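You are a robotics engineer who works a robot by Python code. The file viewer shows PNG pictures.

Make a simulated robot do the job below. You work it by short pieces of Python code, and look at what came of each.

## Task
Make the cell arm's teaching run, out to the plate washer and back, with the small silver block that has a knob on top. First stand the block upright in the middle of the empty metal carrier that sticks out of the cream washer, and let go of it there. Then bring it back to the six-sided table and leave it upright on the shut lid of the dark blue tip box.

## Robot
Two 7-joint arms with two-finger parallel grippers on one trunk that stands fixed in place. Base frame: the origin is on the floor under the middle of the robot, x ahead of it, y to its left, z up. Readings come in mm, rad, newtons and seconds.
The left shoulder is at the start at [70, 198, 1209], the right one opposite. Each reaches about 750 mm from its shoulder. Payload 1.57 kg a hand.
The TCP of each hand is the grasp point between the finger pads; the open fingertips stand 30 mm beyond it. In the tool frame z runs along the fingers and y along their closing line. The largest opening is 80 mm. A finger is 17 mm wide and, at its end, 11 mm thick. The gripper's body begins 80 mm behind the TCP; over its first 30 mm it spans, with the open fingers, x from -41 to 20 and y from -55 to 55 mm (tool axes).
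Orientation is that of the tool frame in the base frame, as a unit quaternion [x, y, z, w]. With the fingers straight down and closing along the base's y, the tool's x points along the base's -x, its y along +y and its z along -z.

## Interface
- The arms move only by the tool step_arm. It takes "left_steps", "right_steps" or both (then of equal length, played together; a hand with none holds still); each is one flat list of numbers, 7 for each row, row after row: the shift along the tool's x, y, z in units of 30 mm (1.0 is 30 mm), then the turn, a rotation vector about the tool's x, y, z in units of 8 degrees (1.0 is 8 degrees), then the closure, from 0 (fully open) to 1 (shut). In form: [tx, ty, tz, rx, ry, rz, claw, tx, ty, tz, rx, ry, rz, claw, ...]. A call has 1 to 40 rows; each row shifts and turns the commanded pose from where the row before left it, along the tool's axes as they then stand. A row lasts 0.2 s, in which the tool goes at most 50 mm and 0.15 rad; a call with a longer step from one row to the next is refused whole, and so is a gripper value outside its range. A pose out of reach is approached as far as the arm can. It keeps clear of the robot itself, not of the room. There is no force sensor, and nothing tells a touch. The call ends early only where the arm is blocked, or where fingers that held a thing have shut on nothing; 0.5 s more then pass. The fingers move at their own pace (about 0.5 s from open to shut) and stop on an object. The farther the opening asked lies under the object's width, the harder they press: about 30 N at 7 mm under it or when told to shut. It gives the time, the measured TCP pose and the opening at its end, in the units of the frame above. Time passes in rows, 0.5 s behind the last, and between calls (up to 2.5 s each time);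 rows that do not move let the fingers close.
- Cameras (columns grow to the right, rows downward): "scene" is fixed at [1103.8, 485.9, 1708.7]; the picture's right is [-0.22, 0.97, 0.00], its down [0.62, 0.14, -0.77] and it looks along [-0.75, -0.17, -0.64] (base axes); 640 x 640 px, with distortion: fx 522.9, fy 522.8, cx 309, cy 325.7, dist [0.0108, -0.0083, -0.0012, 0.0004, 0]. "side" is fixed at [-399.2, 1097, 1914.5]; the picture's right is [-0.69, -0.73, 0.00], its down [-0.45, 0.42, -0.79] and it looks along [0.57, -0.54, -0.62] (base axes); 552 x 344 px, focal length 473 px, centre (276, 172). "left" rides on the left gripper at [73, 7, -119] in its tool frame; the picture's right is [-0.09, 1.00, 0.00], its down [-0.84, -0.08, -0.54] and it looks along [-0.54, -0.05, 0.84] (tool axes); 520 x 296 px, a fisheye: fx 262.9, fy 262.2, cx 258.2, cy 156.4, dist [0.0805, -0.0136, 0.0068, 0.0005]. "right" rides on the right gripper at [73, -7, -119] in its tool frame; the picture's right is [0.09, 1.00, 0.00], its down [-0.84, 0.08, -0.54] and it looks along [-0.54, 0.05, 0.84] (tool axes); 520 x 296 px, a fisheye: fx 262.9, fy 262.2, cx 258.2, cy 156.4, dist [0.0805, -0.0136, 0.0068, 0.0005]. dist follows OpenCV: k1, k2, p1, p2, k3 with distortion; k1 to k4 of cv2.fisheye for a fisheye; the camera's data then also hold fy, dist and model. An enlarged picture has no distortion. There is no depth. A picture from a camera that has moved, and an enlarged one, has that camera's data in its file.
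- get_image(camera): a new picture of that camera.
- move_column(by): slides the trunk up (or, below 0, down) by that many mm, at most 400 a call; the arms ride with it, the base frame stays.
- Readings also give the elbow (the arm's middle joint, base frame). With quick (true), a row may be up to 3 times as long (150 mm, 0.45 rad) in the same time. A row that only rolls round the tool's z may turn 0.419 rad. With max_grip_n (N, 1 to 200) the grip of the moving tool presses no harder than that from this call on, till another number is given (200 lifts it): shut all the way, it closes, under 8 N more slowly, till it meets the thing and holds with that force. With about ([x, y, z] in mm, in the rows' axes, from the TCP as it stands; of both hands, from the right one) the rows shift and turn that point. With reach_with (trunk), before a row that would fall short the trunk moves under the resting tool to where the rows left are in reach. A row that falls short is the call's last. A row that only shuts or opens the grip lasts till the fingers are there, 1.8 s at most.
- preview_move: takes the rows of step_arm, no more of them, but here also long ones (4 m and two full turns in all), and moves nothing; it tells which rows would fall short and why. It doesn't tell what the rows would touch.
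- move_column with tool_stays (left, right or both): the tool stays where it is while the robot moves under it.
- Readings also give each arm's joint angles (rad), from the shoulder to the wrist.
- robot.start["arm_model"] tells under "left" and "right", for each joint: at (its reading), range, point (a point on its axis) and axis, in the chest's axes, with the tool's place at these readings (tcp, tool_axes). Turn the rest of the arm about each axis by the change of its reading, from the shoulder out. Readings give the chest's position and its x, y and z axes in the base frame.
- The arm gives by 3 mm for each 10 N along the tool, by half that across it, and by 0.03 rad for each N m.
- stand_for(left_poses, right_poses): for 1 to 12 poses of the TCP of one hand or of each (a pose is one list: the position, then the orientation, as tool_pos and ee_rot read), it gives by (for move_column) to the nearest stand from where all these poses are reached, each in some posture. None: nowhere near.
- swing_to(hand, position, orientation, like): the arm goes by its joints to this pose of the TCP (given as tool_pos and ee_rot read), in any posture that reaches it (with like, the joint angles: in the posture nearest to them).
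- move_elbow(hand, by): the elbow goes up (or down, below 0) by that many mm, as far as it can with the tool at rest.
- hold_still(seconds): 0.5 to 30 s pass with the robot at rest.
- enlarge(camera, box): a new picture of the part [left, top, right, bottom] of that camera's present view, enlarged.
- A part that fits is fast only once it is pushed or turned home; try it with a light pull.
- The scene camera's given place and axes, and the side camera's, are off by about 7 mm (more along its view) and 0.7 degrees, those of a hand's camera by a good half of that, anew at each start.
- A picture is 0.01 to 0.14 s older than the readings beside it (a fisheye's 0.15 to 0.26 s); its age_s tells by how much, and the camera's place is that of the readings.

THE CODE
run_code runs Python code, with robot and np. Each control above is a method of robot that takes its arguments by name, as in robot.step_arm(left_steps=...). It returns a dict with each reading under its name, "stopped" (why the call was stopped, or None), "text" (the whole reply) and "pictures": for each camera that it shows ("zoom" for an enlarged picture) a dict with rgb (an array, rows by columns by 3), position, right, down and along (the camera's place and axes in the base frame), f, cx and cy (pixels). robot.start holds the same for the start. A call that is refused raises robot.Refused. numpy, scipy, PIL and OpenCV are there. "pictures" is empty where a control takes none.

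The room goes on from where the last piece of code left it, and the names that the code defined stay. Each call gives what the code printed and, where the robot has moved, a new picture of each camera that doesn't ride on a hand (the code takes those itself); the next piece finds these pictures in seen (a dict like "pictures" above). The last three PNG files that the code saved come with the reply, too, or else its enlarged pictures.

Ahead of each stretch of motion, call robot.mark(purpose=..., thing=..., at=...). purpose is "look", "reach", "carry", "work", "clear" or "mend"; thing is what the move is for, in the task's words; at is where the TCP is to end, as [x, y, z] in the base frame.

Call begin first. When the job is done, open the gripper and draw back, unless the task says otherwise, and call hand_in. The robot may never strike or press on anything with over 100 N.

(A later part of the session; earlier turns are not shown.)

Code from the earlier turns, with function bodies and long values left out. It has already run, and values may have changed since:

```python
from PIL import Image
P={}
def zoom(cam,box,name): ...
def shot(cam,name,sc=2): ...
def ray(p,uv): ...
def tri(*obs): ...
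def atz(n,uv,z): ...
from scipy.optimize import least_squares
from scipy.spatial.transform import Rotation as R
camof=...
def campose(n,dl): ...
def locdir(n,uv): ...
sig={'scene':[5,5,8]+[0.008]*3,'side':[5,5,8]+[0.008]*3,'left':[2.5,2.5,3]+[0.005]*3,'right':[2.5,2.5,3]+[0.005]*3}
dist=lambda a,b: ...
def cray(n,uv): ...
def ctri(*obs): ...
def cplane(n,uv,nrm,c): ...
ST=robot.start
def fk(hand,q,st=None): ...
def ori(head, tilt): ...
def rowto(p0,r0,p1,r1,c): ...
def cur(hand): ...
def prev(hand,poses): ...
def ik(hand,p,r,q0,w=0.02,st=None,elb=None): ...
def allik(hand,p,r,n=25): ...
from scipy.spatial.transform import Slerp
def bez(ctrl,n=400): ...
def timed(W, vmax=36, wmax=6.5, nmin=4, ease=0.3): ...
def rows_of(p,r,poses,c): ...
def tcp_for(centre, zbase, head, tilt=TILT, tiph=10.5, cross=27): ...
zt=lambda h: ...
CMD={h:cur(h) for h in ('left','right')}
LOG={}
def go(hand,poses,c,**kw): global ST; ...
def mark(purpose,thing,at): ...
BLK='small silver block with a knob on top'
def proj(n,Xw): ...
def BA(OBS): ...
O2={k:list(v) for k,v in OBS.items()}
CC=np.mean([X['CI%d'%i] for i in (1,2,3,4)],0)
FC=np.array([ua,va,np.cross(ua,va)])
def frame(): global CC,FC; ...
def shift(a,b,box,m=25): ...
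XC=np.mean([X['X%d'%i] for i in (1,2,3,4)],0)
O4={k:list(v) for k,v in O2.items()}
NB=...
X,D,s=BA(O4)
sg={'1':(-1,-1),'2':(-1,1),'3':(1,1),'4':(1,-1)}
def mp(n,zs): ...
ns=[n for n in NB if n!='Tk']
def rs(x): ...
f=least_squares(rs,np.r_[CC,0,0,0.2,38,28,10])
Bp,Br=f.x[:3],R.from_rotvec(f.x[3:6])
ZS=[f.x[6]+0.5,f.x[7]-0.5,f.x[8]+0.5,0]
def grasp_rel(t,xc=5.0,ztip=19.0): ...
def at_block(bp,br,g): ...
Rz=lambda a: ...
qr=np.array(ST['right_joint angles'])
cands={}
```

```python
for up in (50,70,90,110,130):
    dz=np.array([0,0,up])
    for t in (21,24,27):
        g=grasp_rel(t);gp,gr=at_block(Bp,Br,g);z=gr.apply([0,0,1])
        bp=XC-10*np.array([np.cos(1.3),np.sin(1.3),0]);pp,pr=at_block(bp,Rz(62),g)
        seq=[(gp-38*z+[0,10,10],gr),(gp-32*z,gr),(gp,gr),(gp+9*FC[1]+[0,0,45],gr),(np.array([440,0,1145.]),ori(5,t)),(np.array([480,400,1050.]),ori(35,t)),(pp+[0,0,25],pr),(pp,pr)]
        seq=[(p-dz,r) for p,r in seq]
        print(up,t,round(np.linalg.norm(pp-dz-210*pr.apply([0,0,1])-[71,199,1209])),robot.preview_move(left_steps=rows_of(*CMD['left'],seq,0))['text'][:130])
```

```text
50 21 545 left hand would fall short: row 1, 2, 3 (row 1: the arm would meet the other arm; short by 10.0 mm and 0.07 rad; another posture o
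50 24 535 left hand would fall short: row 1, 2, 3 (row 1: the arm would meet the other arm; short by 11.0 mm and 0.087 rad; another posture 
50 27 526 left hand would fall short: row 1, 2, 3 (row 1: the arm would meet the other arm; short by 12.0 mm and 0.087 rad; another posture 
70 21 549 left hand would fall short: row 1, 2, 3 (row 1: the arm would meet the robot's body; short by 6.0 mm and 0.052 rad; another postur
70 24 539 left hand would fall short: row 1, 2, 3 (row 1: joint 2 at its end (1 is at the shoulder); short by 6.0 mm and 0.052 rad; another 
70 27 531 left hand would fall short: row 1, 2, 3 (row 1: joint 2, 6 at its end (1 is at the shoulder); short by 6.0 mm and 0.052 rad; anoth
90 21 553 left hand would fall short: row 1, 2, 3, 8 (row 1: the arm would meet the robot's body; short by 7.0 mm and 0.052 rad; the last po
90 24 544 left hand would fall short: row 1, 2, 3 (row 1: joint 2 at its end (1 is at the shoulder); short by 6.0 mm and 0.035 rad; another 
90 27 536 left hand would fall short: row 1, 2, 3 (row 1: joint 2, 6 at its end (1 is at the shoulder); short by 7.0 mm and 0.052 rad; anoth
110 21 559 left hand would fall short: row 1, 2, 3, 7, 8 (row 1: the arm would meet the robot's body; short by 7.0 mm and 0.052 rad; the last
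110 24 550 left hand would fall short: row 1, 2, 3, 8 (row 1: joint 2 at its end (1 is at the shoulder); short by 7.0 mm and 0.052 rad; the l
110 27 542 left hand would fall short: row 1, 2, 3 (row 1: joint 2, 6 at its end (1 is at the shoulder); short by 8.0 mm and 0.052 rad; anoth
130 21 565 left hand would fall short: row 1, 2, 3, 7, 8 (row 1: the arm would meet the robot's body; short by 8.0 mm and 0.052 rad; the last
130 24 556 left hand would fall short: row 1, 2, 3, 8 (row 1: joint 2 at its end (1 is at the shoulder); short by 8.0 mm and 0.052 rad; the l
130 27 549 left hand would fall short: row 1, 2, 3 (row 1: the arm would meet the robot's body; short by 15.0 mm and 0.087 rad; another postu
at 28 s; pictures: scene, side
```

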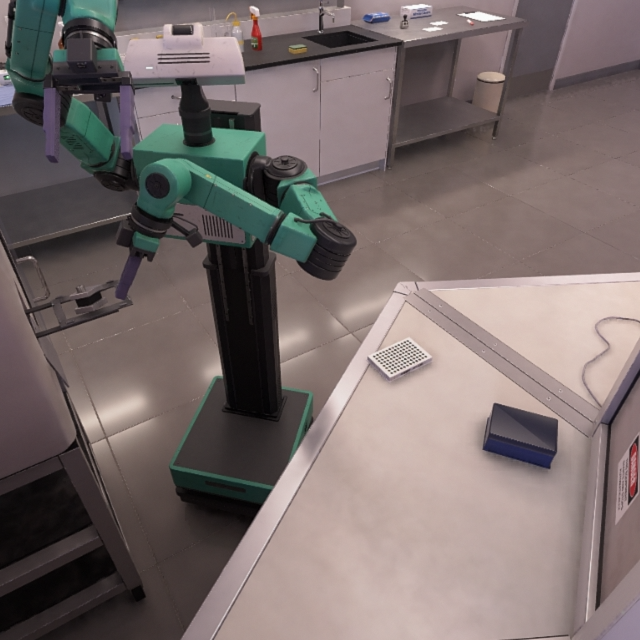

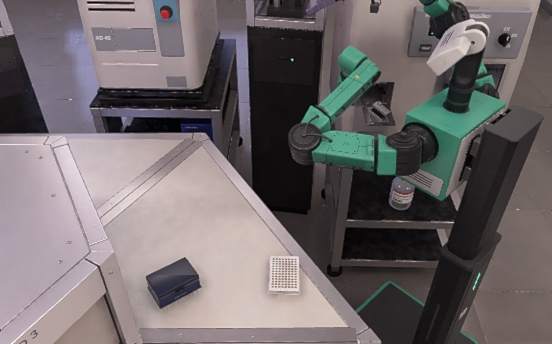

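```python
def grasp_w(t,rho,psi=0,xc=5.0,ztip=19.0):
    g=grasp_rel(t,xc,ztip);c=np.array([xc,0,34.4]);Q=R.from_euler('x',-rho,degrees=True)*Rz(-psi)
    return at_block(Bp,Br,(c+Q.apply(g[0]-c),Q*g[1]))
def test(up,t,rho,psi=0,rc=None):
    dz=np.array([0,0,up]);g=grasp_rel(t);gp,gr=grasp_w(t,rho,psi);z=gr.apply([0,0,1])
    bp=XC-10*np.array([np.cos(1.3),np.sin(1.3),0]);pp,pr=at_block(bp,Rz(62),g)
    seq=[(gp-30*z+[0,10,20],gr),(gp-28*z,gr),(gp,gr),(gp+[-3,-5,0],gr),(gp+9*FC[1]+[0,0,45],gr),(np.array([440,0,1145.]),ori(5,t)),(np.array([480,400,1050.]),ori(35,t)),(pp+[0,0,25],pr),(pp,pr)]
    seq=[CMD['left']]+[(p-dz,r) for p,r in seq];kw={}
    if rc:kw['right_steps']=rows_of(*CMD['right'],[cands[rc]]*len(seq),0)
    print(up,t,rho,psi,rc,(gp-210*z).round(),robot.preview_move(left_steps=rows_of(*CMD['left'],seq,0),**kw)['text'][:125])
for t in (21,24):
    for rho in (6,8,10,12):
        test(0,t,rho);test(60,t,rho);test(80,t,rho);test(0,t,rho,0,(0.25,0.15));test(0,t,rho,0,(0.4,0.25))
```

```text
0 21 6 0 None [ 231. -190. 1245.] left hand would fall short: row 2, 3 (row 2: the arm would meet the other arm; short by 14.0 mm and 0.122 rad; another postur
60 21 6 0 None [ 231. -190. 1245.] every row is in reach
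80 21 6 0 None [ 231. -190. 1245.] every row is in reach
0 21 6 0 (0.25, 0.15) [ 231. -190. 1245.] every row is in reach
0 21 6 0 (0.4, 0.25) [ 231. -190. 1245.] every row is in reach
0 21 8 0 None [ 230. -183. 1246.] left hand would fall short: row 2, 3 (row 2: the arm would meet the other arm; short by 12.0 mm and 0.105 rad; another postur
60 21 8 0 None [ 230. -183. 1246.] every row is in reach
80 21 8 0 None [ 230. -183. 1246.] every row is in reach
0 21 8 0 (0.25, 0.15) [ 230. -183. 1246.] every row is in reach
0 21 8 0 (0.4, 0.25) [ 230. -183. 1246.] every row is in reach
0 21 10 0 None [ 229. -176. 1247.] left hand would fall short: row 2, 3 (row 2: the arm would meet the other arm; short by 9.0 mm and 0.087 rad; another posture
60 21 10 0 None [ 229. -176. 1247.] every row is in reach
80 21 10 0 None [ 229. -176. 1247.] every row is in reach
0 21 10 0 (0.25, 0.15) [ 229. -176. 1247.] every row is in reach
0 21 10 0 (0.4, 0.25) [ 229. -176. 1247.] every row is in reach
0 21 12 0 None [ 228. -169. 1247.] left hand would fall short: row 2 (row 2: the arm would meet the other arm; short by 7.0 mm and 0.07 rad; another posture of 
60 21 12 0 None [ 228. -169. 1247.] every row is in reach
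80 21 12 0 None [ 228. -169. 1247.] left hand would fall short: row 10 (row 10: the arm is stretched; short by 9.0 mm and 0.0 rad; the last pose is in reach with
0 21 12 0 (0.25, 0.15) [ 228. -169. 1247.] every row is in reach
0 21 12 0 (0.4, 0.25) [ 228. -169. 1247.] every row is in reach
0 24 6 0 None [ 223. -190. 1237.] left hand would fall short: row 2, 3 (row 2: the arm would meet the other arm; short by 16.0 mm and 0.14 rad; another posture
60 24 6 0 None [ 223. -190. 1237.] every row is in reach
80 24 6 0 None [ 223. -190. 1237.] every row is in reach
0 24 6 0 (0.25, 0.15) [ 223. -190. 1237.] every row is in reach
0 24 6 0 (0.4, 0.25) [ 223. -190. 1237.] every row is in reach
0 24 8 0 None [ 222. -183. 1238.] left hand would fall short: row 2, 3 (row 2: the arm would meet the other arm; short by 14.0 mm and 0.122 rad; another postur
60 24 8 0 None [ 222. -183. 1238.] every row is in reach
80 24 8 0 None [ 222. -183. 1238.] every row is in reach
0 24 8 0 (0.25, 0.15) [ 222. -183. 1238.] every row is in reach
0 24 8 0 (0.4, 0.25) [ 222. -183. 1238.] every row is in reach
0 24 10 0 None [ 220. -176. 1238.] left hand would fall short: row 2, 3 (row 2: the arm would meet the other arm; short by 11.0 mm and 0.105 rad; another postur
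60 24 10 0 None [ 220. -176. 1238.] every row is in reach
80 24 10 0 None [ 220. -176. 1238.] every row is in reach
0 24 10 0 (0.25, 0.15) [ 220. -176. 1238.] every row is in reach
0 24 10 0 (0.4, 0.25) [ 220. -176. 1238.] every row is in reach
0 24 12 0 None [ 220. -169. 1239.] left hand would fall short: row 2, 3 (row 2: the arm would meet the other arm; short by 8.0 mm and 0.07 rad; another posture 
60 24 12 0 None [ 220. -169. 1239.] every row is in reach
80 24 12 0 None [ 220. -169. 1239.] every row is in reach
0 24 12 0 (0.25, 0.15) [ 220. -169. 1239.] every row is in reach
0 24 12 0 (0.4, 0.25) [ 220. -169. 1239.] every row is in reach
at 28 s; pictures: scene, side
```

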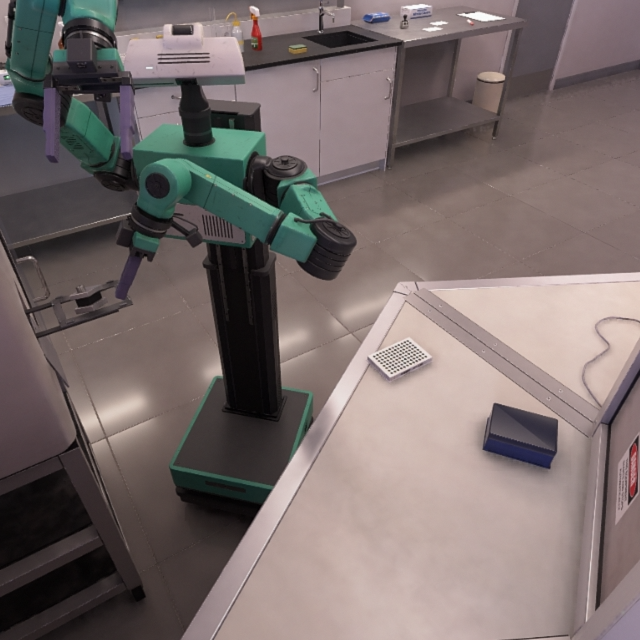

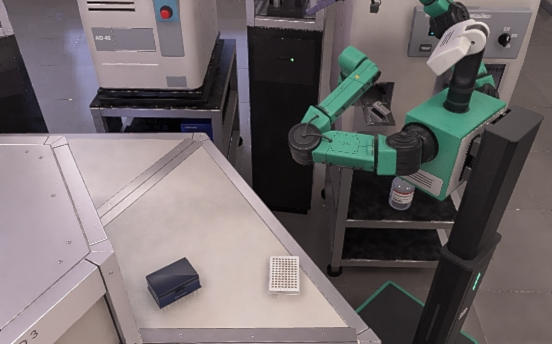

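```python
def timed2(ctrl,vmax=36,wmax=6.5,nmin=4,ease=0.3):
    ref=ctrl[len(ctrl)//2][1]
    W=bez([list(p)+list(np.degrees((r*ref.inv()).as_rotvec())) for p,r in ctrl])
    d=np.maximum(np.linalg.norm(np.diff(W[:,:3],axis=0),axis=1)/vmax,np.linalg.norm(np.diff(W[:,3:],axis=0),axis=1)/wmax)
    s=np.r_[0,np.cumsum(d+1e-9)];n=max(nmin,int(np.ceil(s[-1]/(1-ease))))
    u=np.linspace(0,1,1001);v=np.clip(np.minimum(u,1-u)/ease,0,1);v=0.5-0.5*np.cos(np.pi*v);c=np.cumsum(v);c=(c-c[0])/(c[-1]-c[0])
    ss=np.interp(np.arange(1,n+1)/n,u,c)*s[-1]
    Q=np.array([np.interp(ss,s,W[:,k]) for k in range(6)]).T
    return [(q[:3],R.from_rotvec(np.radians(q[3:]))*ref) for q in Q]
def finger_pts(op):
    pts=[]
    for z in np.arange(30,-80,-2.5):
        th=12 if z>15 else (15 if z>-5 else 20)
        for sgn in (-1,1):
            for x in np.linspace(-8.5,8.5,5):
                for y in np.linspace(0,th,4):pts.append([x,sgn*(op/2+y),z])
    return np.array(pts)
def boxd(q,lo,hi):
    c=(np.array(lo)+hi)/2;h=(np.array(hi)-lo)/2;d=np.abs(q-c)-h
    return (np.linalg.norm(np.maximum(d,0),axis=1)+np.minimum(d.max(1),0)).min()
CARR=[([-70,31,-10],[130,49,0]),([-70,-49,-10],[130,-31,0]),([54.5,-49,-3],[70,49,0]),([-70,-49,-3],[-54.5,49,0])]+[([a*50-9,b*45.5-2.5,0],[a*50+9,b*45.5+2.5,5]) for a in (-1,1) for b in (-1,1)]+[([a*66.5-2.5,b*31-8,0],[a*66.5+2.5,b*31+8,5]) for a in (-1,1) for b in (-1,1)]
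BLKB=[([-30,-20,29.4],[30,20,39.4]),([-25,-15,11],[25,15,29.4]),([-30,-20,0],[30,20,11.5]),([8,-7,39],[24,7,52])]
def clear(p,r,op):
    w=p+r.apply(finger_pts(op))
    return round(min(boxd((w-CC)@FC.T,*b) for b in CARR),1),round(min(boxd(Br.inv().apply(w-Bp),*b) for b in BLKB),1)
gp,gr=grasp_w(24,6);gz=gr.apply([0,0,1])
for op in (41,54,60,66):print(op,clear(gp,gr,op))
PRE2=gp-20*gz+[0,0,10]
appr=timed2([CMD['left'],(np.array([385,-90,1165.]),Slerp([0,1],R.concatenate([CMD['left'][1],gr]))(0.6)),(PRE2+[-5,-8,50],gr),(PRE2+[-6,-2,25],gr),(PRE2,gr)],vmax=25)
for p,r in appr:print(p.round(),clear(p,r,60))
for a in np.linspace(0,1,6):print(clear(PRE2+(gp-PRE2)*a,gr,60))
q=qr.copy();q[0]+=0.28;q[1]+=0.16;pts,T=fk('right',q);RP=(pts[-1],R.from_matrix(T))
rps=timed2([CMD['right'],RP]);print(len(rps),len(appr));rps+= [rps[-1]]*(len(appr)-len(rps))
print(robot.preview_move(left_steps=rows_of(*CMD['left'],appr+[(gp,gr)],0.25),right_steps=rows_of(*CMD['right'],rps+[rps[-1]],0))['text'])
```

```text
41 (np.float64(9.7), np.float64(0.1))
54 (np.float64(6.4), np.float64(5.1))
60 (np.float64(4.8), np.float64(7.9))
66 (np.float64(3.3), np.float64(10.9))
[ 408.  -20. 1145.] (np.float64(55.0), np.float64(66.0))
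[ 407.  -22. 1146.] (np.float64(54.9), np.float64(63.7))
[ 406.  -27. 1147.] (np.float64(55.0), np.float64(58.4))
[ 403.  -35. 1149.] (np.float64(55.8), np.float64(50.6))
[ 398.  -46. 1152.] (np.float64(57.8), np.float64(42.6))
[ 394.  -58. 1154.] (np.float64(61.5), np.float64(36.2))
[ 389.  -69. 1155.] (np.float64(65.5), np.float64(30.9))
[ 383.  -81. 1157.] (np.float64(67.5), np.float64(26.5))
[ 378.  -93. 1157.] (np.float64(69.9), np.float64(21.6))
[ 372. -105. 1157.] (np.float64(69.7), np.float64(21.6))
[ 365. -118. 1155.] (np.float64(65.8), np.float64(22.8))
[ 358. -130. 1152.] (np.float64(61.1), np.float64(24.3))
[ 352. -142. 1145.] (np.float64(51.2), np.float64(23.4))
[ 348. -148. 1130.] (np.float64(35.5), np.float64(20.2))
[ 349. -148. 1118.] (np.float64(24.6), np.float64(13.6))
[ 350. -148. 1113.] (np.float64(20.5), np.float64(10.3))
[ 350. -148. 1113.] (np.float64(19.9), np.float64(9.9))
(np.float64(19.9), np.float64(9.9))
(np.float64(16.8), np.float64(8.4))
(np.float64(12.4), np.float64(8.7))
(np.float64(8.2), np.float64(9.0))
(np.float64(6.1), np.float64(9.3))
(np.float64(4.8), np.float64(7.9))
8 17
every row is in reach
at 28 s; pictures: scene, side
```

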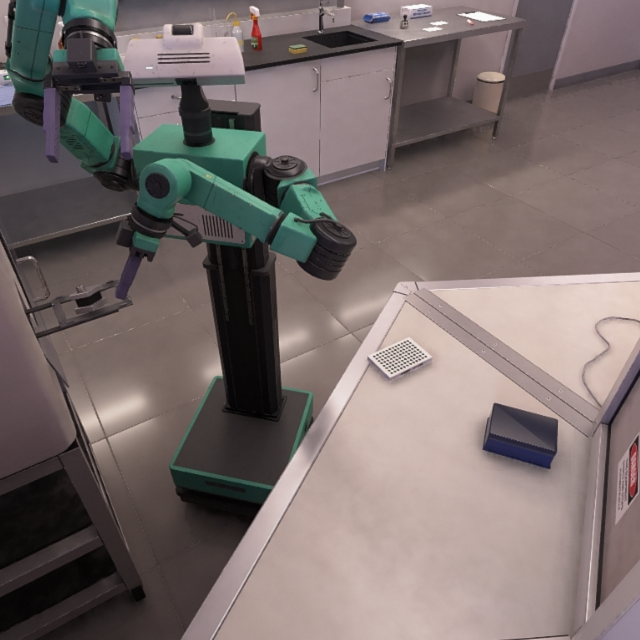

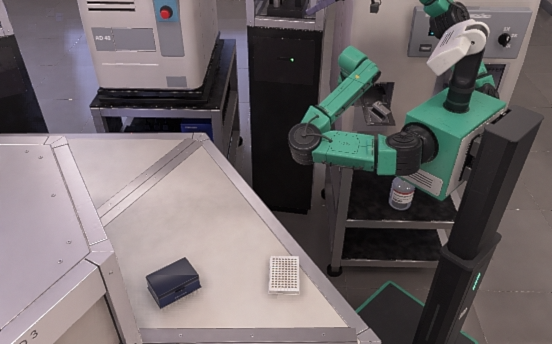

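```python
PRE2=gp-20*gz+[-1,0,18]
appr=timed2([CMD['left'],(np.array([385,-90,1165.]),Slerp([0,1],R.concatenate([CMD['left'][1],gr]))(0.6)),(PRE2+[-4,-8,42],gr),(PRE2+[-5,-2,20],gr),(PRE2,gr)],vmax=25)
rps=timed2([CMD['right'],RP]);rps+=[rps[-1]]*(len(appr)-len(rps))
kw=dict(left_steps=rows_of(*CMD['left'],appr,0.25),right_steps=rows_of(*CMD['right'],rps,0))
assert 'every row' in robot.preview_move(**kw)['text']
mark('mend',BLK,gp)
r=robot.step_arm(**kw);ST={**ST,**r};CMD['left']=appr[-1];CMD['right']=rps[-1];print(r['text']);print(CMD['left'][0],np.degrees((cur('left')[1]*gr.inv()).as_rotvec()))
LOG['l9']=cur('left');zoom('left',[160,20,360,200],'l9');zoom('scene',[45,255,140,345],'s9');zoom('side',[350,90,405,130],'d9')
```

```text
time: 32.1
left_tool_pos: [349.9, -146.5, 1121.1]
left_ee_rot: [-0.048, 0.922, 0.101, 0.37]
left_grip_width: 59.6
left_joint angles: [2.126, -0.321, -1.644, 1.815, 1.501, -1.801, 2.171]
left_elbow: [262.4, 92.2, 1330.2]
right_tool_pos: [425.6, -20.6, 1594.6]
right_ee_rot: [-0.099, 0.799, 0.099, 0.585]
right_grip_width: 79.9
right_joint angles: [2.721, 0.307, -1.452, 0.85, -1.464, 1.426, -2.667]
right_elbow: [166.4, -250.0, 1434.4]
left joints allow a turn about the tool's z of: [1.571, -0.873]
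right joints allow a turn about the tool's z of: [5.585, -0.349]
trunk travel left (down, up): [-783.0, 157.0]
chest position: [2.0, -0.6, 1208.0]
chest axes: [[1.0, 0.0, -0.0018], [0.0, 1.0, 0.0007], [0.0018, -0.0007, 1.0]]
[ 349.181 -147.579 1120.534] [-0.063 -0.094 -0.206]
l9 {'position': array([ 213.1, -167.3, 1153.6]), 'right': array([-0.098,  0.972,  0.215]), 'down': array([ 0.252, -0.185,  0.95 ]), 'along': array([ 0.963,  0.147, -0.227]), 'f': 609.5, 'cx': 254.7, 'cy': 384.7, 'age_s': 0.236} (520, 520, 3)
s9 {'position': array([1103.8,  485.9, 1708.7]), 'right': array([-0.222,  0.975,  0.   ]), 'down': array([ 0.624,  0.142, -0.769]), 'along': array([-0.749, -0.171, -0.64 ]), 'f': 3530.3, 'cx': 1779.7, 'cy': 492.5, 'age_s': 0.044} (640, 640, 3)
d9 {'position': array([-399.2, 1097. , 1914.5]), 'right': array([-0.686, -0.728,  0.   ]), 'down': array([-0.45 ,  0.423, -0.786]), 'along': array([ 0.573, -0.539, -0.618]), 'f': 4064.1, 'cx': -596.9, 'cy': 705.2, 'age_s': 0.072} (344, 552, 3)
at 32 s; pictures: scene, side, l9.png, s9.png, d9.png
```

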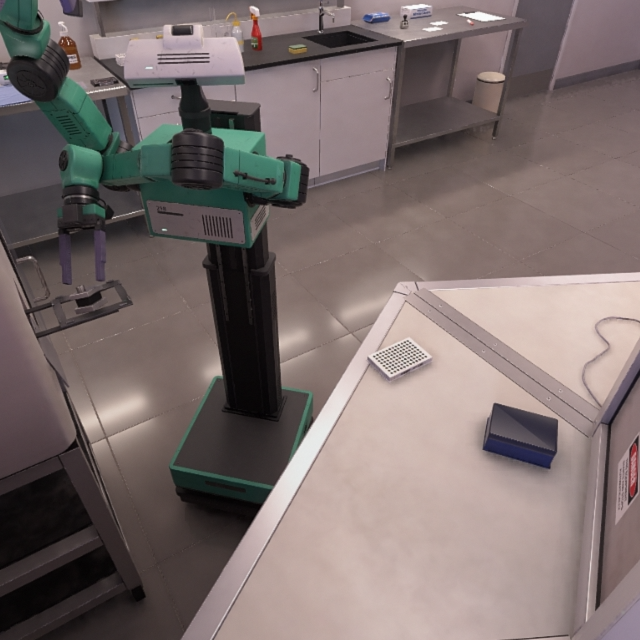

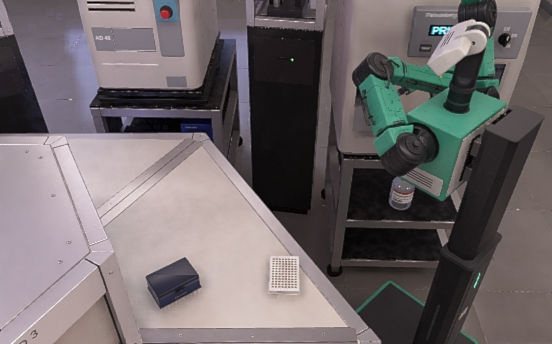

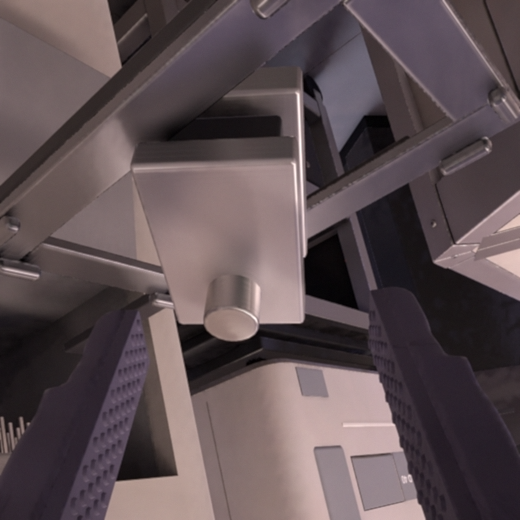

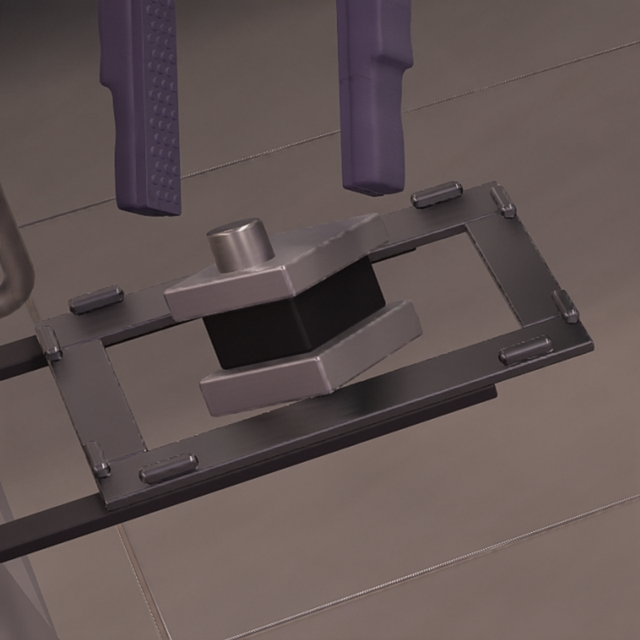

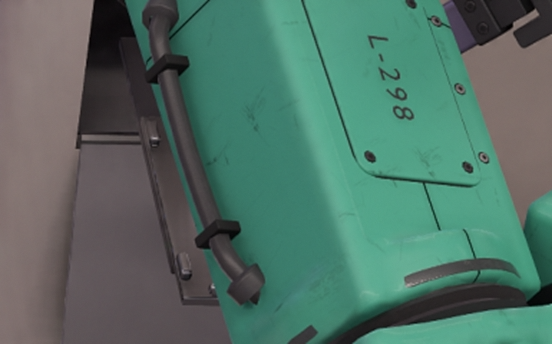

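```python
camof.update(l9='L9',s9='scene')
bw=lambda v:Bp+Br.apply(v)
pts=[(bw([-29.5,-19.5,38.9]),(132,166)),(bw([-29.5,19.5,38.9]),(294,160)),(bw([29.5,19.5,38.9]),(304,323)),(bw([29.5,-19.5,38.9]),(179,323)),(X['Tk'],(231,324)),(bw([-29.5,19.5,11]),(301,91)),(X['CI2'],(454,123)),(X['CI4'],(43,243))]
def rs(x):
    D['L9']=x;return np.r_[np.concatenate([(proj('l9',w)-uv)/1.5 for w,uv in pts]),x/np.array(sig['L3'])]
f=least_squares(rs,np.zeros(6),x_scale='jac',loss='soft_l1');D['L9']=f.x;print(f.x,f.fun.round(1))
p,r=CMD['left']
F=[]
for ob in [(('l9',(139,309)),('s9',(181,213))),(('l9',(148,347)),('s9',(148,208))),(('l9',(370,290)),('s9',(375,196))),(('l9',(367,333)),('s9',(343,186)))]:
    w=ctri(*ob);F.append(w[0]);print(r.inv().apply(w[0]-p),w[1])
for t in [(6.5,-30,30),(-6.5,-30,30),(6.5,30,30),(-6.5,30,30),(-6.5,-40,30),(6.5,40,30)]:
    w=p+r.apply(t);print(t,proj('l9',w).round(),proj('s9',w).round())
print('mean tip in commanded tool',r.inv().apply(np.mean(F,0)-p))
```

```text
[ 1.329  1.473  1.032  0.003 -0.    -0.   ] [-0.4 -0.   1.6  0.7 -1.5 -0.1 -0.3 -0.1  1.2  0.5 -0.9 -0.   0.  -0.5
  0.5 -0.6  0.4  0.5  0.3  0.5 -0.  -0.1]
[  6.457 -27.568  27.709] [0.0, 0.0]
[ -6.503 -28.522  28.718] [1.1, 1.1]
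[ 6.241 33.788 28.253] [0.4, 0.4]
[-6.382 32.148 27.369] [0.5, 0.5]
(6.5, -30, 30) [132. 306.] [174. 221.]
(-6.5, -30, 30) [141. 348.] [147. 215.]
(6.5, 30, 30) [356. 287.] [362. 203.]
(-6.5, 30, 30) [356. 331.] [338. 196.]
(-6.5, -40, 30) [106. 351.] [115. 218.]
(6.5, 40, 30) [394. 284.] [394. 200.]
mean tip in commanded tool [-0.047  2.462 28.012]
at 32 s; pictures: none, as the robot has not moved
```

```python
GP=gp+gr.apply([0,-2.5,1.5])
mark('mend',BLK,GP)
ps=timed2([CMD['left'],(GP-14*gz+[0,0,3],gr),(GP,gr)],vmax=9)
go('left',ps,[0.25]*(len(ps)-3)+[0.34]*3)
LOG['l10']=cur('left');zoom('left',[170,55,350,225],'l10');zoom('scene',[45,255,140,345],'s10')
print('block',shift('s9','s10',(190,340,430,420)))
```

```text
6 rows; stopped None | pos [ 366.3 -144.8 1085.7] err [ 1.3  0.4 -1.3] rot err deg [ 0.11 -0.2  -0.03] | grip 52.6 | elbow [268.4, 92.4, 1312.0] | q [2.07, -0.33, -1.749, 1.812, 1.435, -1.733, 2.19] chest [2.2, -0.9, 1208.0]
l10 {'position': array([ 230.2, -165.6, 1120.3]), 'right': array([-0.099,  0.971,  0.217]), 'down': array([ 0.251, -0.187,  0.95 ]), 'along': array([ 0.963,  0.148, -0.226]), 'f': 707.3, 'cx': 254.4, 'cy': 309.6, 'age_s': 0.214} (520, 520, 3)
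s10 {'position': array([1103.8,  485.9, 1708.7]), 'right': array([-0.222,  0.975,  0.   ]), 'down': array([ 0.624,  0.142, -0.769]), 'along': array([-0.749, -0.171, -0.64 ]), 'f': 3530.3, 'cx': 1779.7, 'cy': 492.5, 'age_s': 0.09} (640, 640, 3)
block (array([0., 0.]), 0.98)
at 34 s; pictures: scene, side, l10.png, s10.png
```

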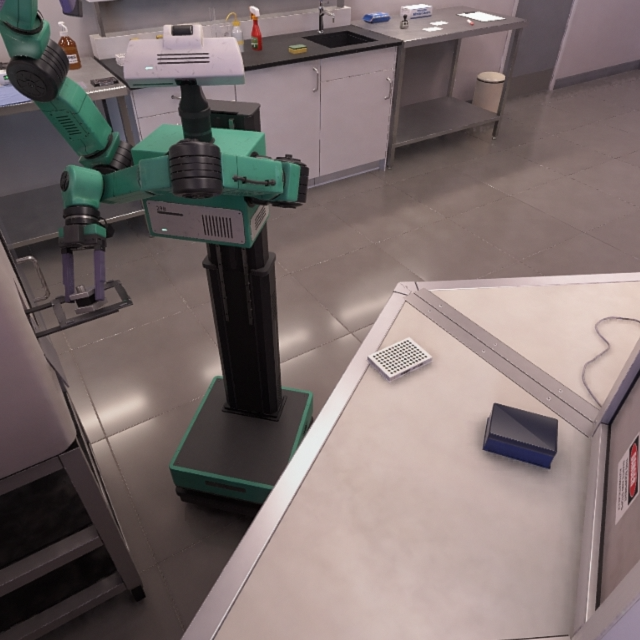

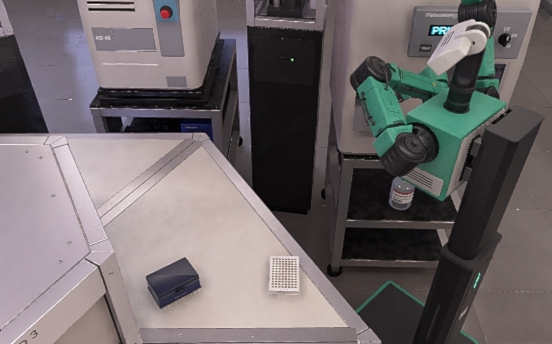

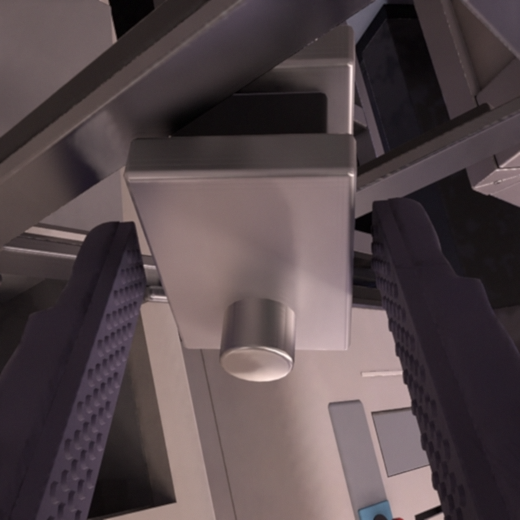

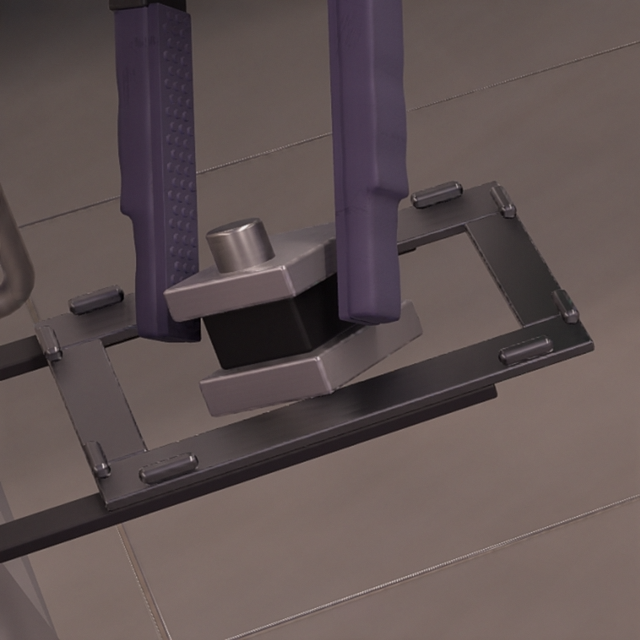

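```python
mark('mend',BLK,GP)
go('left',[(GP,gr)]*4,[0.42,0.48,0.54,1])
LOG['l11']=cur('left');zoom('left',[170,55,350,225],'l11');zoom('scene',[45,255,140,345],'s11')
```

```text
4 rows; stopped None | pos [ 365.6 -143.7 1085.2] err [ 0.6  1.5 -1.8] rot err deg [ 0.03  0.06 -0.16] | grip 39.9 | elbow [271.2, 88.6, 1313.3] | q [2.07, -0.326, -1.745, 1.815, 1.436, -1.731, 2.189] chest [2.3, -2.1, 1209.5]
l11 {'position': array([ 230.9, -165.8, 1120.5]), 'right': array([-0.095,  0.972,  0.214]), 'down': array([ 0.256, -0.184,  0.949]), 'along': array([ 0.962,  0.145, -0.231]), 'f': 707.3, 'cx': 254.4, 'cy': 309.6, 'age_s': 0.242} (520, 520, 3)
s11 {'position': array([1103.8,  485.9, 1708.7]), 'right': array([-0.222,  0.975,  0.   ]), 'down': array([ 0.624,  0.142, -0.769]), 'along': array([-0.749, -0.171, -0.64 ]), 'f': 3530.3, 'cx': 1779.7, 'cy': 492.5, 'age_s': 0.051} (640, 640, 3)
at 35 s; pictures: scene, side, l11.png, s11.png
```

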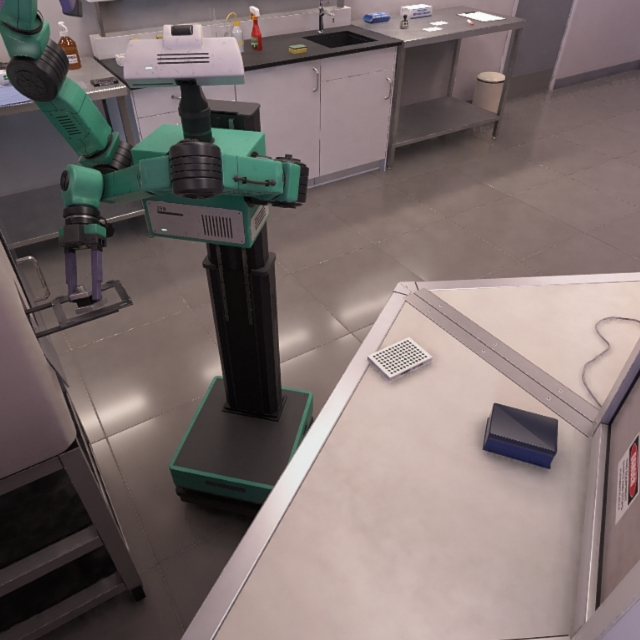

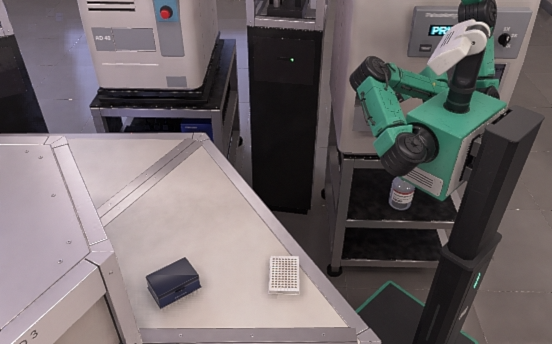

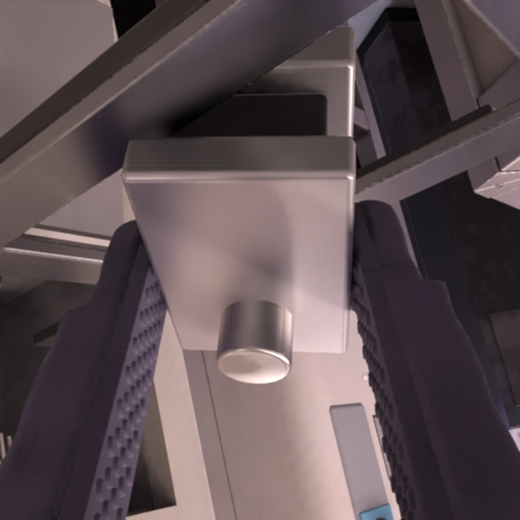

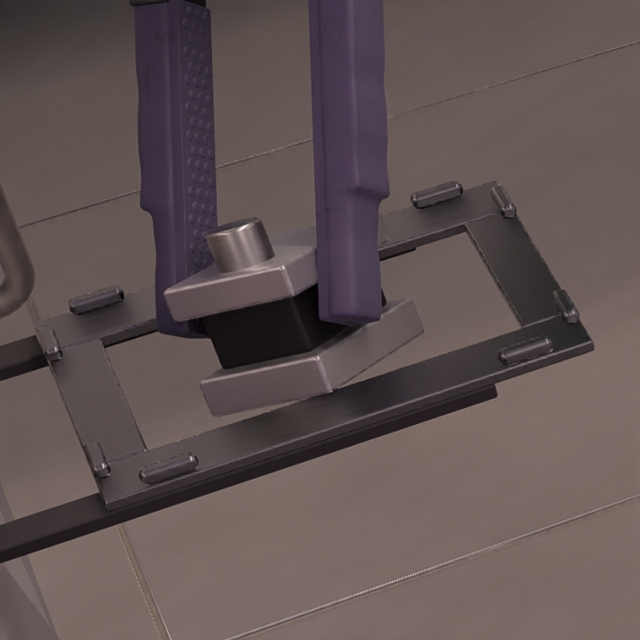

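```python
cloud=np.array([[x,y,z] for lo,hi in BLKB[:3] for x in np.linspace(lo[0],hi[0],21) for y in np.linspace(lo[1],hi[1],15) for z in np.linspace(lo[2],hi[2],6)])
vv=FC[1]*[1,1,0];up=np.array([0,0,1.])
ex=timed2([(GP,gr),(GP+10*vv+8*up,gr),(GP+13*vv+12*up,gr),(GP+13*vv+38*up,gr)],vmax=8)
for p,r in [(GP,gr)]+ex:
    w=Bp+Br.apply(cloud)+p-GP;print((FC@(p-GP)).round(1),[round(boxd((w-CC)@FC.T,*b),1) for b in CARR[:2]])
mark('mend',BLK,ex[-1][0])
go('left',ex,1)
LOG['l12']=cur('left');zoom('left',[170,55,350,225],'l12');zoom('scene',[45,255,140,345],'s12');print('in hand',shift('l11','l12',(130,140,350,385)))
```

```text
[0. 0. 0.] [np.float64(1.0), np.float64(0.0)]
[-0.   0.8  0.6] [np.float64(1.2), np.float64(0.8)]
[-0.   4.6  4. ] [np.float64(2.6), np.float64(4.4)]
[-0.   9.1  9.9] [np.float64(6.0), np.float64(8.6)]
[-0.1 11.5 17.1] [np.float64(11.4), np.float64(11.0)]
[-0.1 12.5 24.5] [np.float64(17.8), np.float64(14.5)]
[-0.2 12.8 32. ] [np.float64(24.4), np.float64(18.0)]
[-0.2 12.8 37.1] [np.float64(28.9), np.float64(20.3)]
[-0.2 12.8 38.1] [np.float64(29.8), np.float64(20.9)]
8 rows; stopped None | pos [ 374.5 -135.  1123.9] err [ 0.3  1.  -1.1] rot err deg [-0.02  0.05 -0.05] | grip 39.9 | elbow [272.6, 109.2, 1325.8] | q [2.11, -0.253, -1.67, 1.819, 1.466, -1.777, 2.108] chest [2.5, -1.8, 1209.5]
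l12 {'position': array([ 240.7, -156.8, 1158.9]), 'right': array([-0.098,  0.972,  0.216]), 'down': array([ 0.257, -0.185,  0.948]), 'along': array([ 0.961,  0.148, -0.232]), 'f': 707.3, 'cx': 254.4, 'cy': 309.6, 'age_s': 0.236} (520, 520, 3)
s12 {'position': array([1103.8,  485.9, 1708.7]), 'right': array([-0.222,  0.975,  0.   ]), 'down': array([ 0.624,  0.142, -0.769]), 'along': array([-0.749, -0.171, -0.64 ]), 'f': 3530.3, 'cx': 1779.7, 'cy': 492.5, 'age_s': 0.078} (640, 640, 3)
in hand (array([0., 0.]), 0.95)
at 37 s; pictures: scene, side, l12.png, s12.png
```

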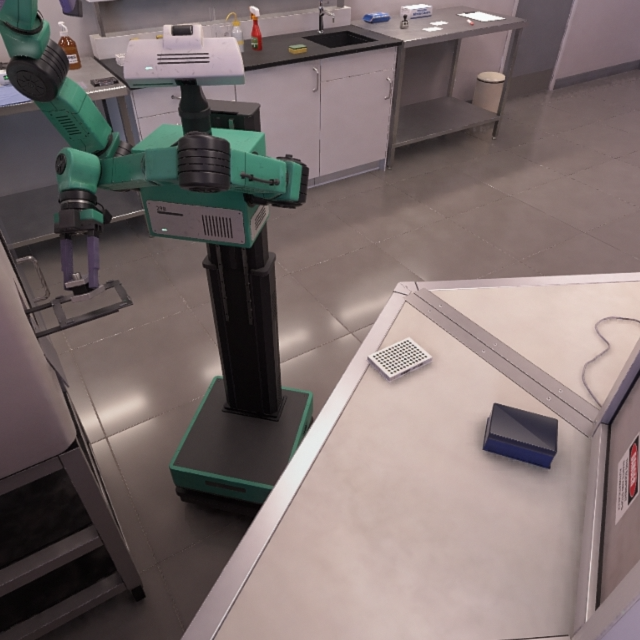

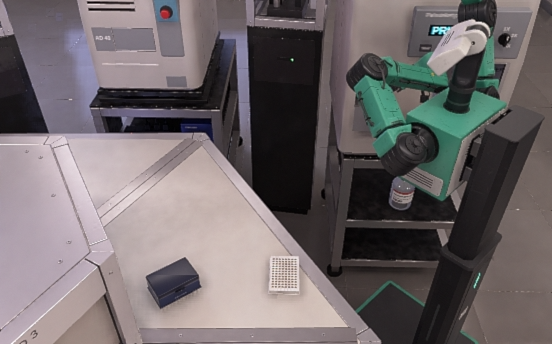

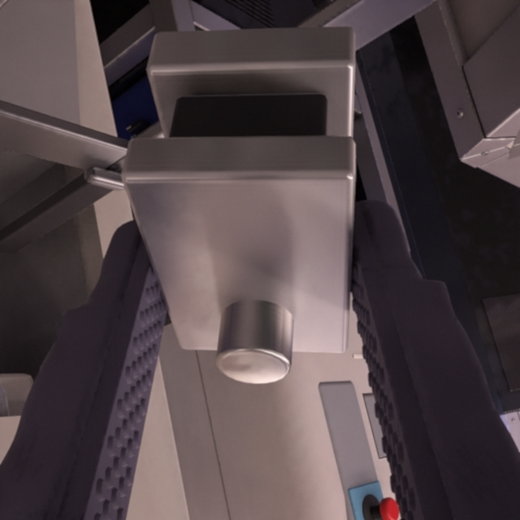

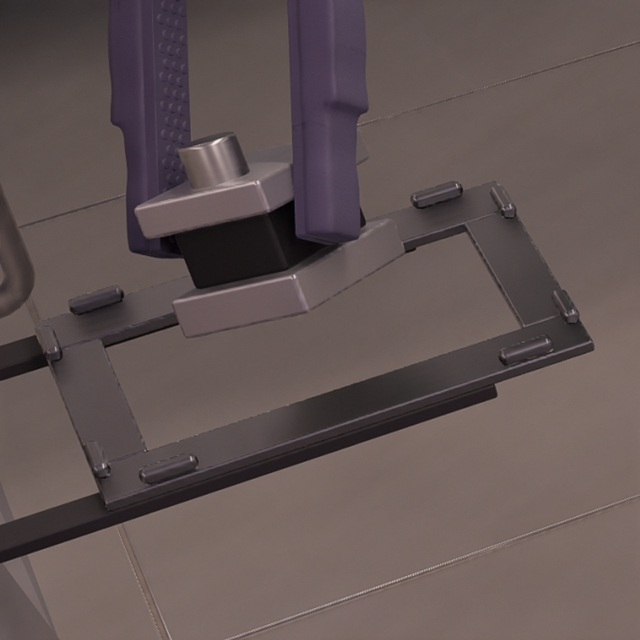

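```python
REL=(Br.inv().apply(gp-Bp),Br.inv()*gr)
XC=np.mean([X['X%d'%i] for i in (1,2,3,4)],0)
bt=XC-3*np.array([np.cos(1.43),np.sin(1.43),0])
pp,pr=at_block(bt,Rz(82),REL);print(XC,pp,np.linalg.norm(pp-210*pr.apply([0,0,1])-[71,199,1209]))
HOV3=pp+[0,0,18];p0=CMD['left'][0]
path=timed2([CMD['left'],(p0+[35,45,40],Rz(5)*REL[1]),(np.array([510,80,1130.]),Rz(5)*REL[1]),(np.array([520,450,1040.]),Rz(50)*REL[1]),(HOV3+[0,-30,65],pr),(HOV3,pr)],vmax=36,ease=0.25)
for p,r in path[:9]:
    br=r*REL[1].inv();w=p+br.apply(cloud-REL[0]);print(p.round(),round(min(boxd((w-CC)@FC.T,*b) for b in CARR),1))
mark('carry',BLK,pp)
go('left',path,1)
LOG['l13']=cur('left');zoom('left',[170,55,350,225],'l13');print('in hand',shift('l12','l13',(130,140,350,385)))
zoom('left',[110,0,410,250],'l13b');zoom('scene',[465,365,575,480],'s13');zoom('side',[135,235,215,310],'d13')
```

```text
[377.116 737.951 914.84 ] [375.404 734.813 961.181] 532.6626902700206
[ 374. -136. 1125.] 19.8
[ 375. -135. 1126.] 20.8
[ 377. -133. 1128.] 23.5
[ 381. -127. 1131.] 29.3
[ 388. -116. 1135.] 30.1
[ 400.  -95. 1138.] 27.9
[ 412.  -67. 1139.] 29.5
[ 425.  -36. 1137.] 38.2
[ 435.   -2. 1134.] 61.8
35 rows; stopped None | pos [376.  736.8 976.9] err [ 0.6  2.  -2.3] rot err deg [0.09 0.1  0.19] | grip 39.9 | elbow [136.2, 439.0, 1207.5] | q [1.721, 1.421, -2.0, 0.937, 1.44, -1.04, 1.065] chest [3.3, 2.8, 1209.7]
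l13 {'position': array([ 342.8,  623.4, 1054.1]), 'right': array([-0.973,  0.22 , -0.068]), 'down': array([0.064, 0.54 , 0.839]), 'along': array([ 0.221,  0.812, -0.54 ]), 'f': 707.3, 'cx': 254.4, 'cy': 309.6, 'age_s': 0.243} (520, 520, 3)
in hand (array([  0.25, -25.  ]), 0.52)
l13b {'position': array([ 342.8,  623.4, 1054.1]), 'right': array([-0.973,  0.22 , -0.068]), 'down': array([0.064, 0.54 , 0.839]), 'along': array([ 0.221,  0.812, -0.54 ]), 'f': 373.7, 'cx': 256.1, 'cy': 320.2, 'age_s': 0.243} (520, 520, 3)
s13 {'position': array([1103.8,  485.9, 1708.7]), 'right': array([-0.222,  0.975,  0.   ]), 'down': array([ 0.624,  0.142, -0.769]), 'along': array([-0.749, -0.171, -0.64 ]), 'f': 2912.9, 'cx': -853.1, 'cy': -219.3, 'age_s': 0.052} (640, 640, 3)
d13 {'position': array([-399.2, 1097. , 1914.5]), 'right': array([-0.686, -0.728,  0.   ]), 'down': array([-0.45 ,  0.423, -0.786]), 'along': array([ 0.573, -0.539, -0.618]), 'f': 2167.5, 'cx': 739.3, 'cy': -289.0, 'age_s': 0.08} (344, 552, 3)
at 45 s; pictures: scene, side, l13b.png, s13.png, d13.png
```

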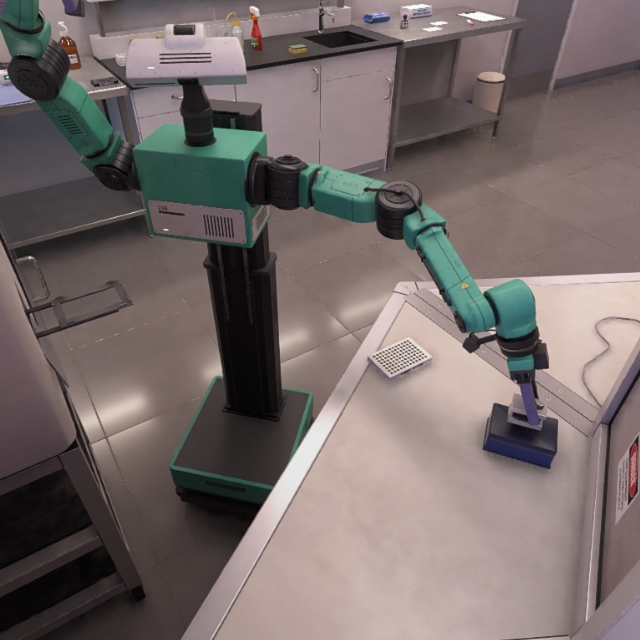

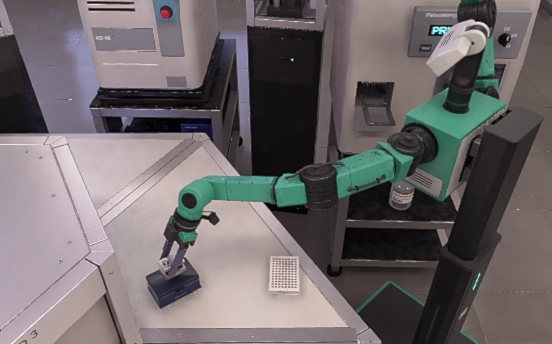

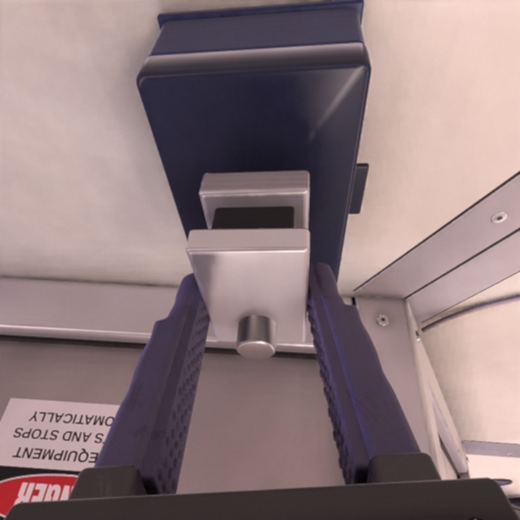

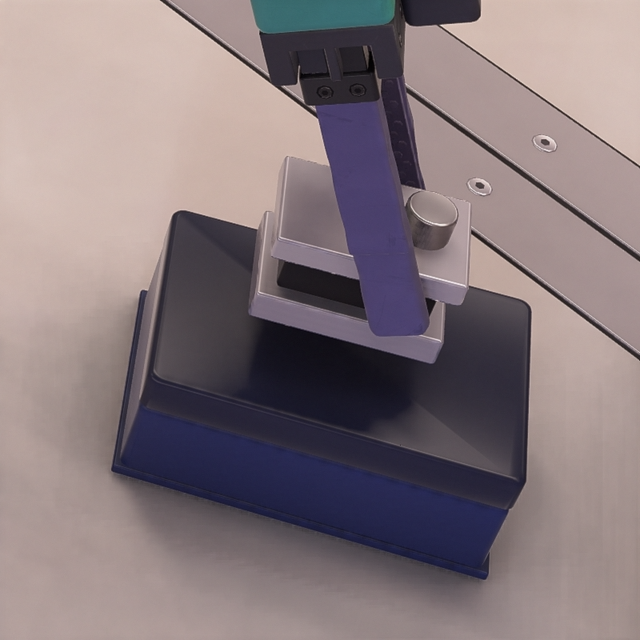

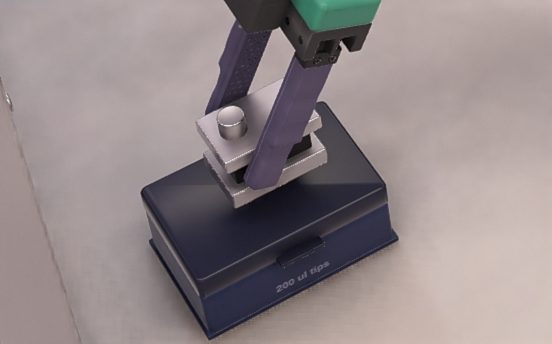

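```python
camof.update(s13='scene',d13='side')
for nm,ob in dict(T3=(('s13',(471,201)),('d13',(223,162))),T4=(('s13',(467,289)),('d13',(196,120))),T1=(('s13',(274,240)),('d13',(287,77))),T2=(('s13',(286,156)),('d13',(320,113))),knob=(('s13',(433,208)),('d13',(231,115))),V2=(('s13',(264,211)),('d13',(326,149)))).items():
    w=ctri(*ob);print(nm,(w[0]-XC).round(1),w[1])
Image.fromarray(np.hstack([P['l12']['rgb'],P['l13']['rgb']]).astype('uint8')).save('cmp.png')
```

```text
T3 [-15.8  27.3  59.5] [0.6, 0.6]
T4 [22.2 21.7 58. ] [0.1, 0.1]
T1 [ 14.3 -36.   56.9] [1.2, 1.2]
T2 [-23.1 -31.7  59.5] [0.2, 0.2]
knob [ 1.1 10.  70.6] [0.1, 0.1]
V2 [-24.5 -31.3  30.2] [0.3, 0.3]
at 45 s; pictures: cmp.png
```

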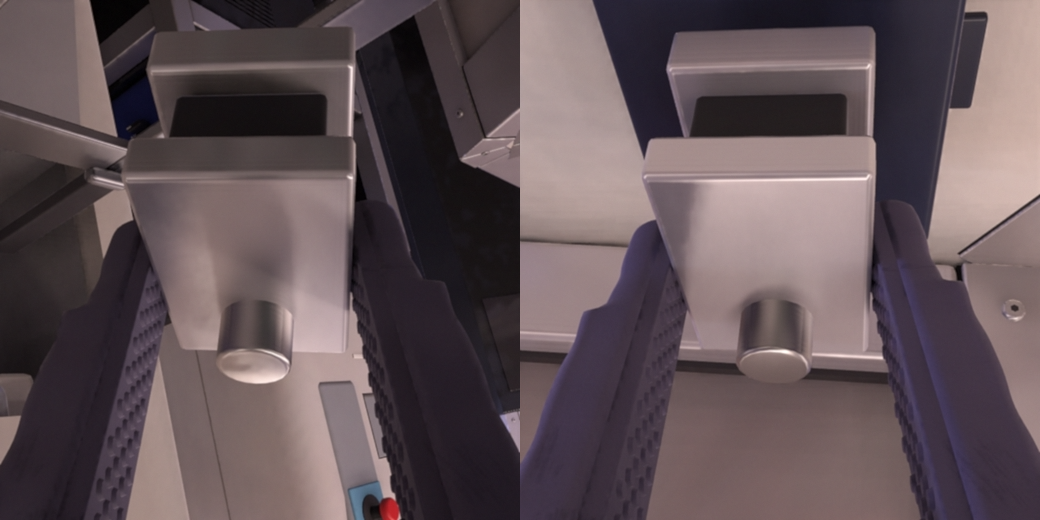

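```python
p,r=CMD['left']
r2=R.from_rotvec(np.radians(-1.3)*np.array([np.cos(1.43),np.sin(1.43),0]))*r
T3=p+[0.5,2,-19.5]
mark('carry',BLK,T3)
go('left',timed2([(p,r),(p+[0.5,2,-8],r2),(T3,r2)],vmax=6),1)
zoom('scene',[465,365,575,480],'s14');zoom('side',[135,235,215,310],'d14');zoom('left',[170,40,350,210],'l14')
camof.update(s14='scene',d14='side')
a=shift('s13','s14',(410,190,472,300),60);b=shift('d13','d14',(200,105,250,165),40);print(a,b)
print(ctri(('s14',np.array((433,208))+a[0]),('d14',np.array((231,115))+b[0]))[0]-XC)
```

```text
5 rows; stopped None | pos [375.1 737.2 958.2] err [-0.8  0.4 -1.5] rot err deg [-0.23 -0.16  0.17] | grip 40.1 | elbow [137.0, 439.8, 1202.4] | q [1.658, 1.408, -2.007, 0.911, 1.499, -0.962, 1.063] chest [3.2, 2.5, 1209.7]
s14 {'position': array([1103.8,  485.9, 1708.7]), 'right': array([-0.222,  0.975,  0.   ]), 'down': array([ 0.624,  0.142, -0.769]), 'along': array([-0.749, -0.171, -0.64 ]), 'f': 2912.9, 'cx': -853.1, 'cy': -219.3, 'age_s': 0.097} (640, 640, 3)
d14 {'position': array([-399.2, 1097. , 1914.5]), 'right': array([-0.686, -0.728,  0.   ]), 'down': array([-0.45 ,  0.423, -0.786]), 'along': array([ 0.573, -0.539, -0.618]), 'f': 2167.5, 'cx': 739.3, 'cy': -289.0, 'age_s': 0.058} (344, 552, 3)
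l14 {'position': array([ 341.9,  624.6, 1036.4]), 'right': array([-0.972,  0.218, -0.093]), 'down': array([0.042, 0.545, 0.837]), 'along': array([ 0.233,  0.809, -0.539]), 'f': 698.0, 'cx': 254.2, 'cy': 354.2, 'age_s': 0.222} (520, 520, 3)
(array([-12. ,  38.5]), 0.9) (array([ 2.  , 21.25]), 0.84)
[ 1.884 11.149 52.76 ]
at 47 s; pictures: scene, side, s14.png, d14.png, l14.png
```

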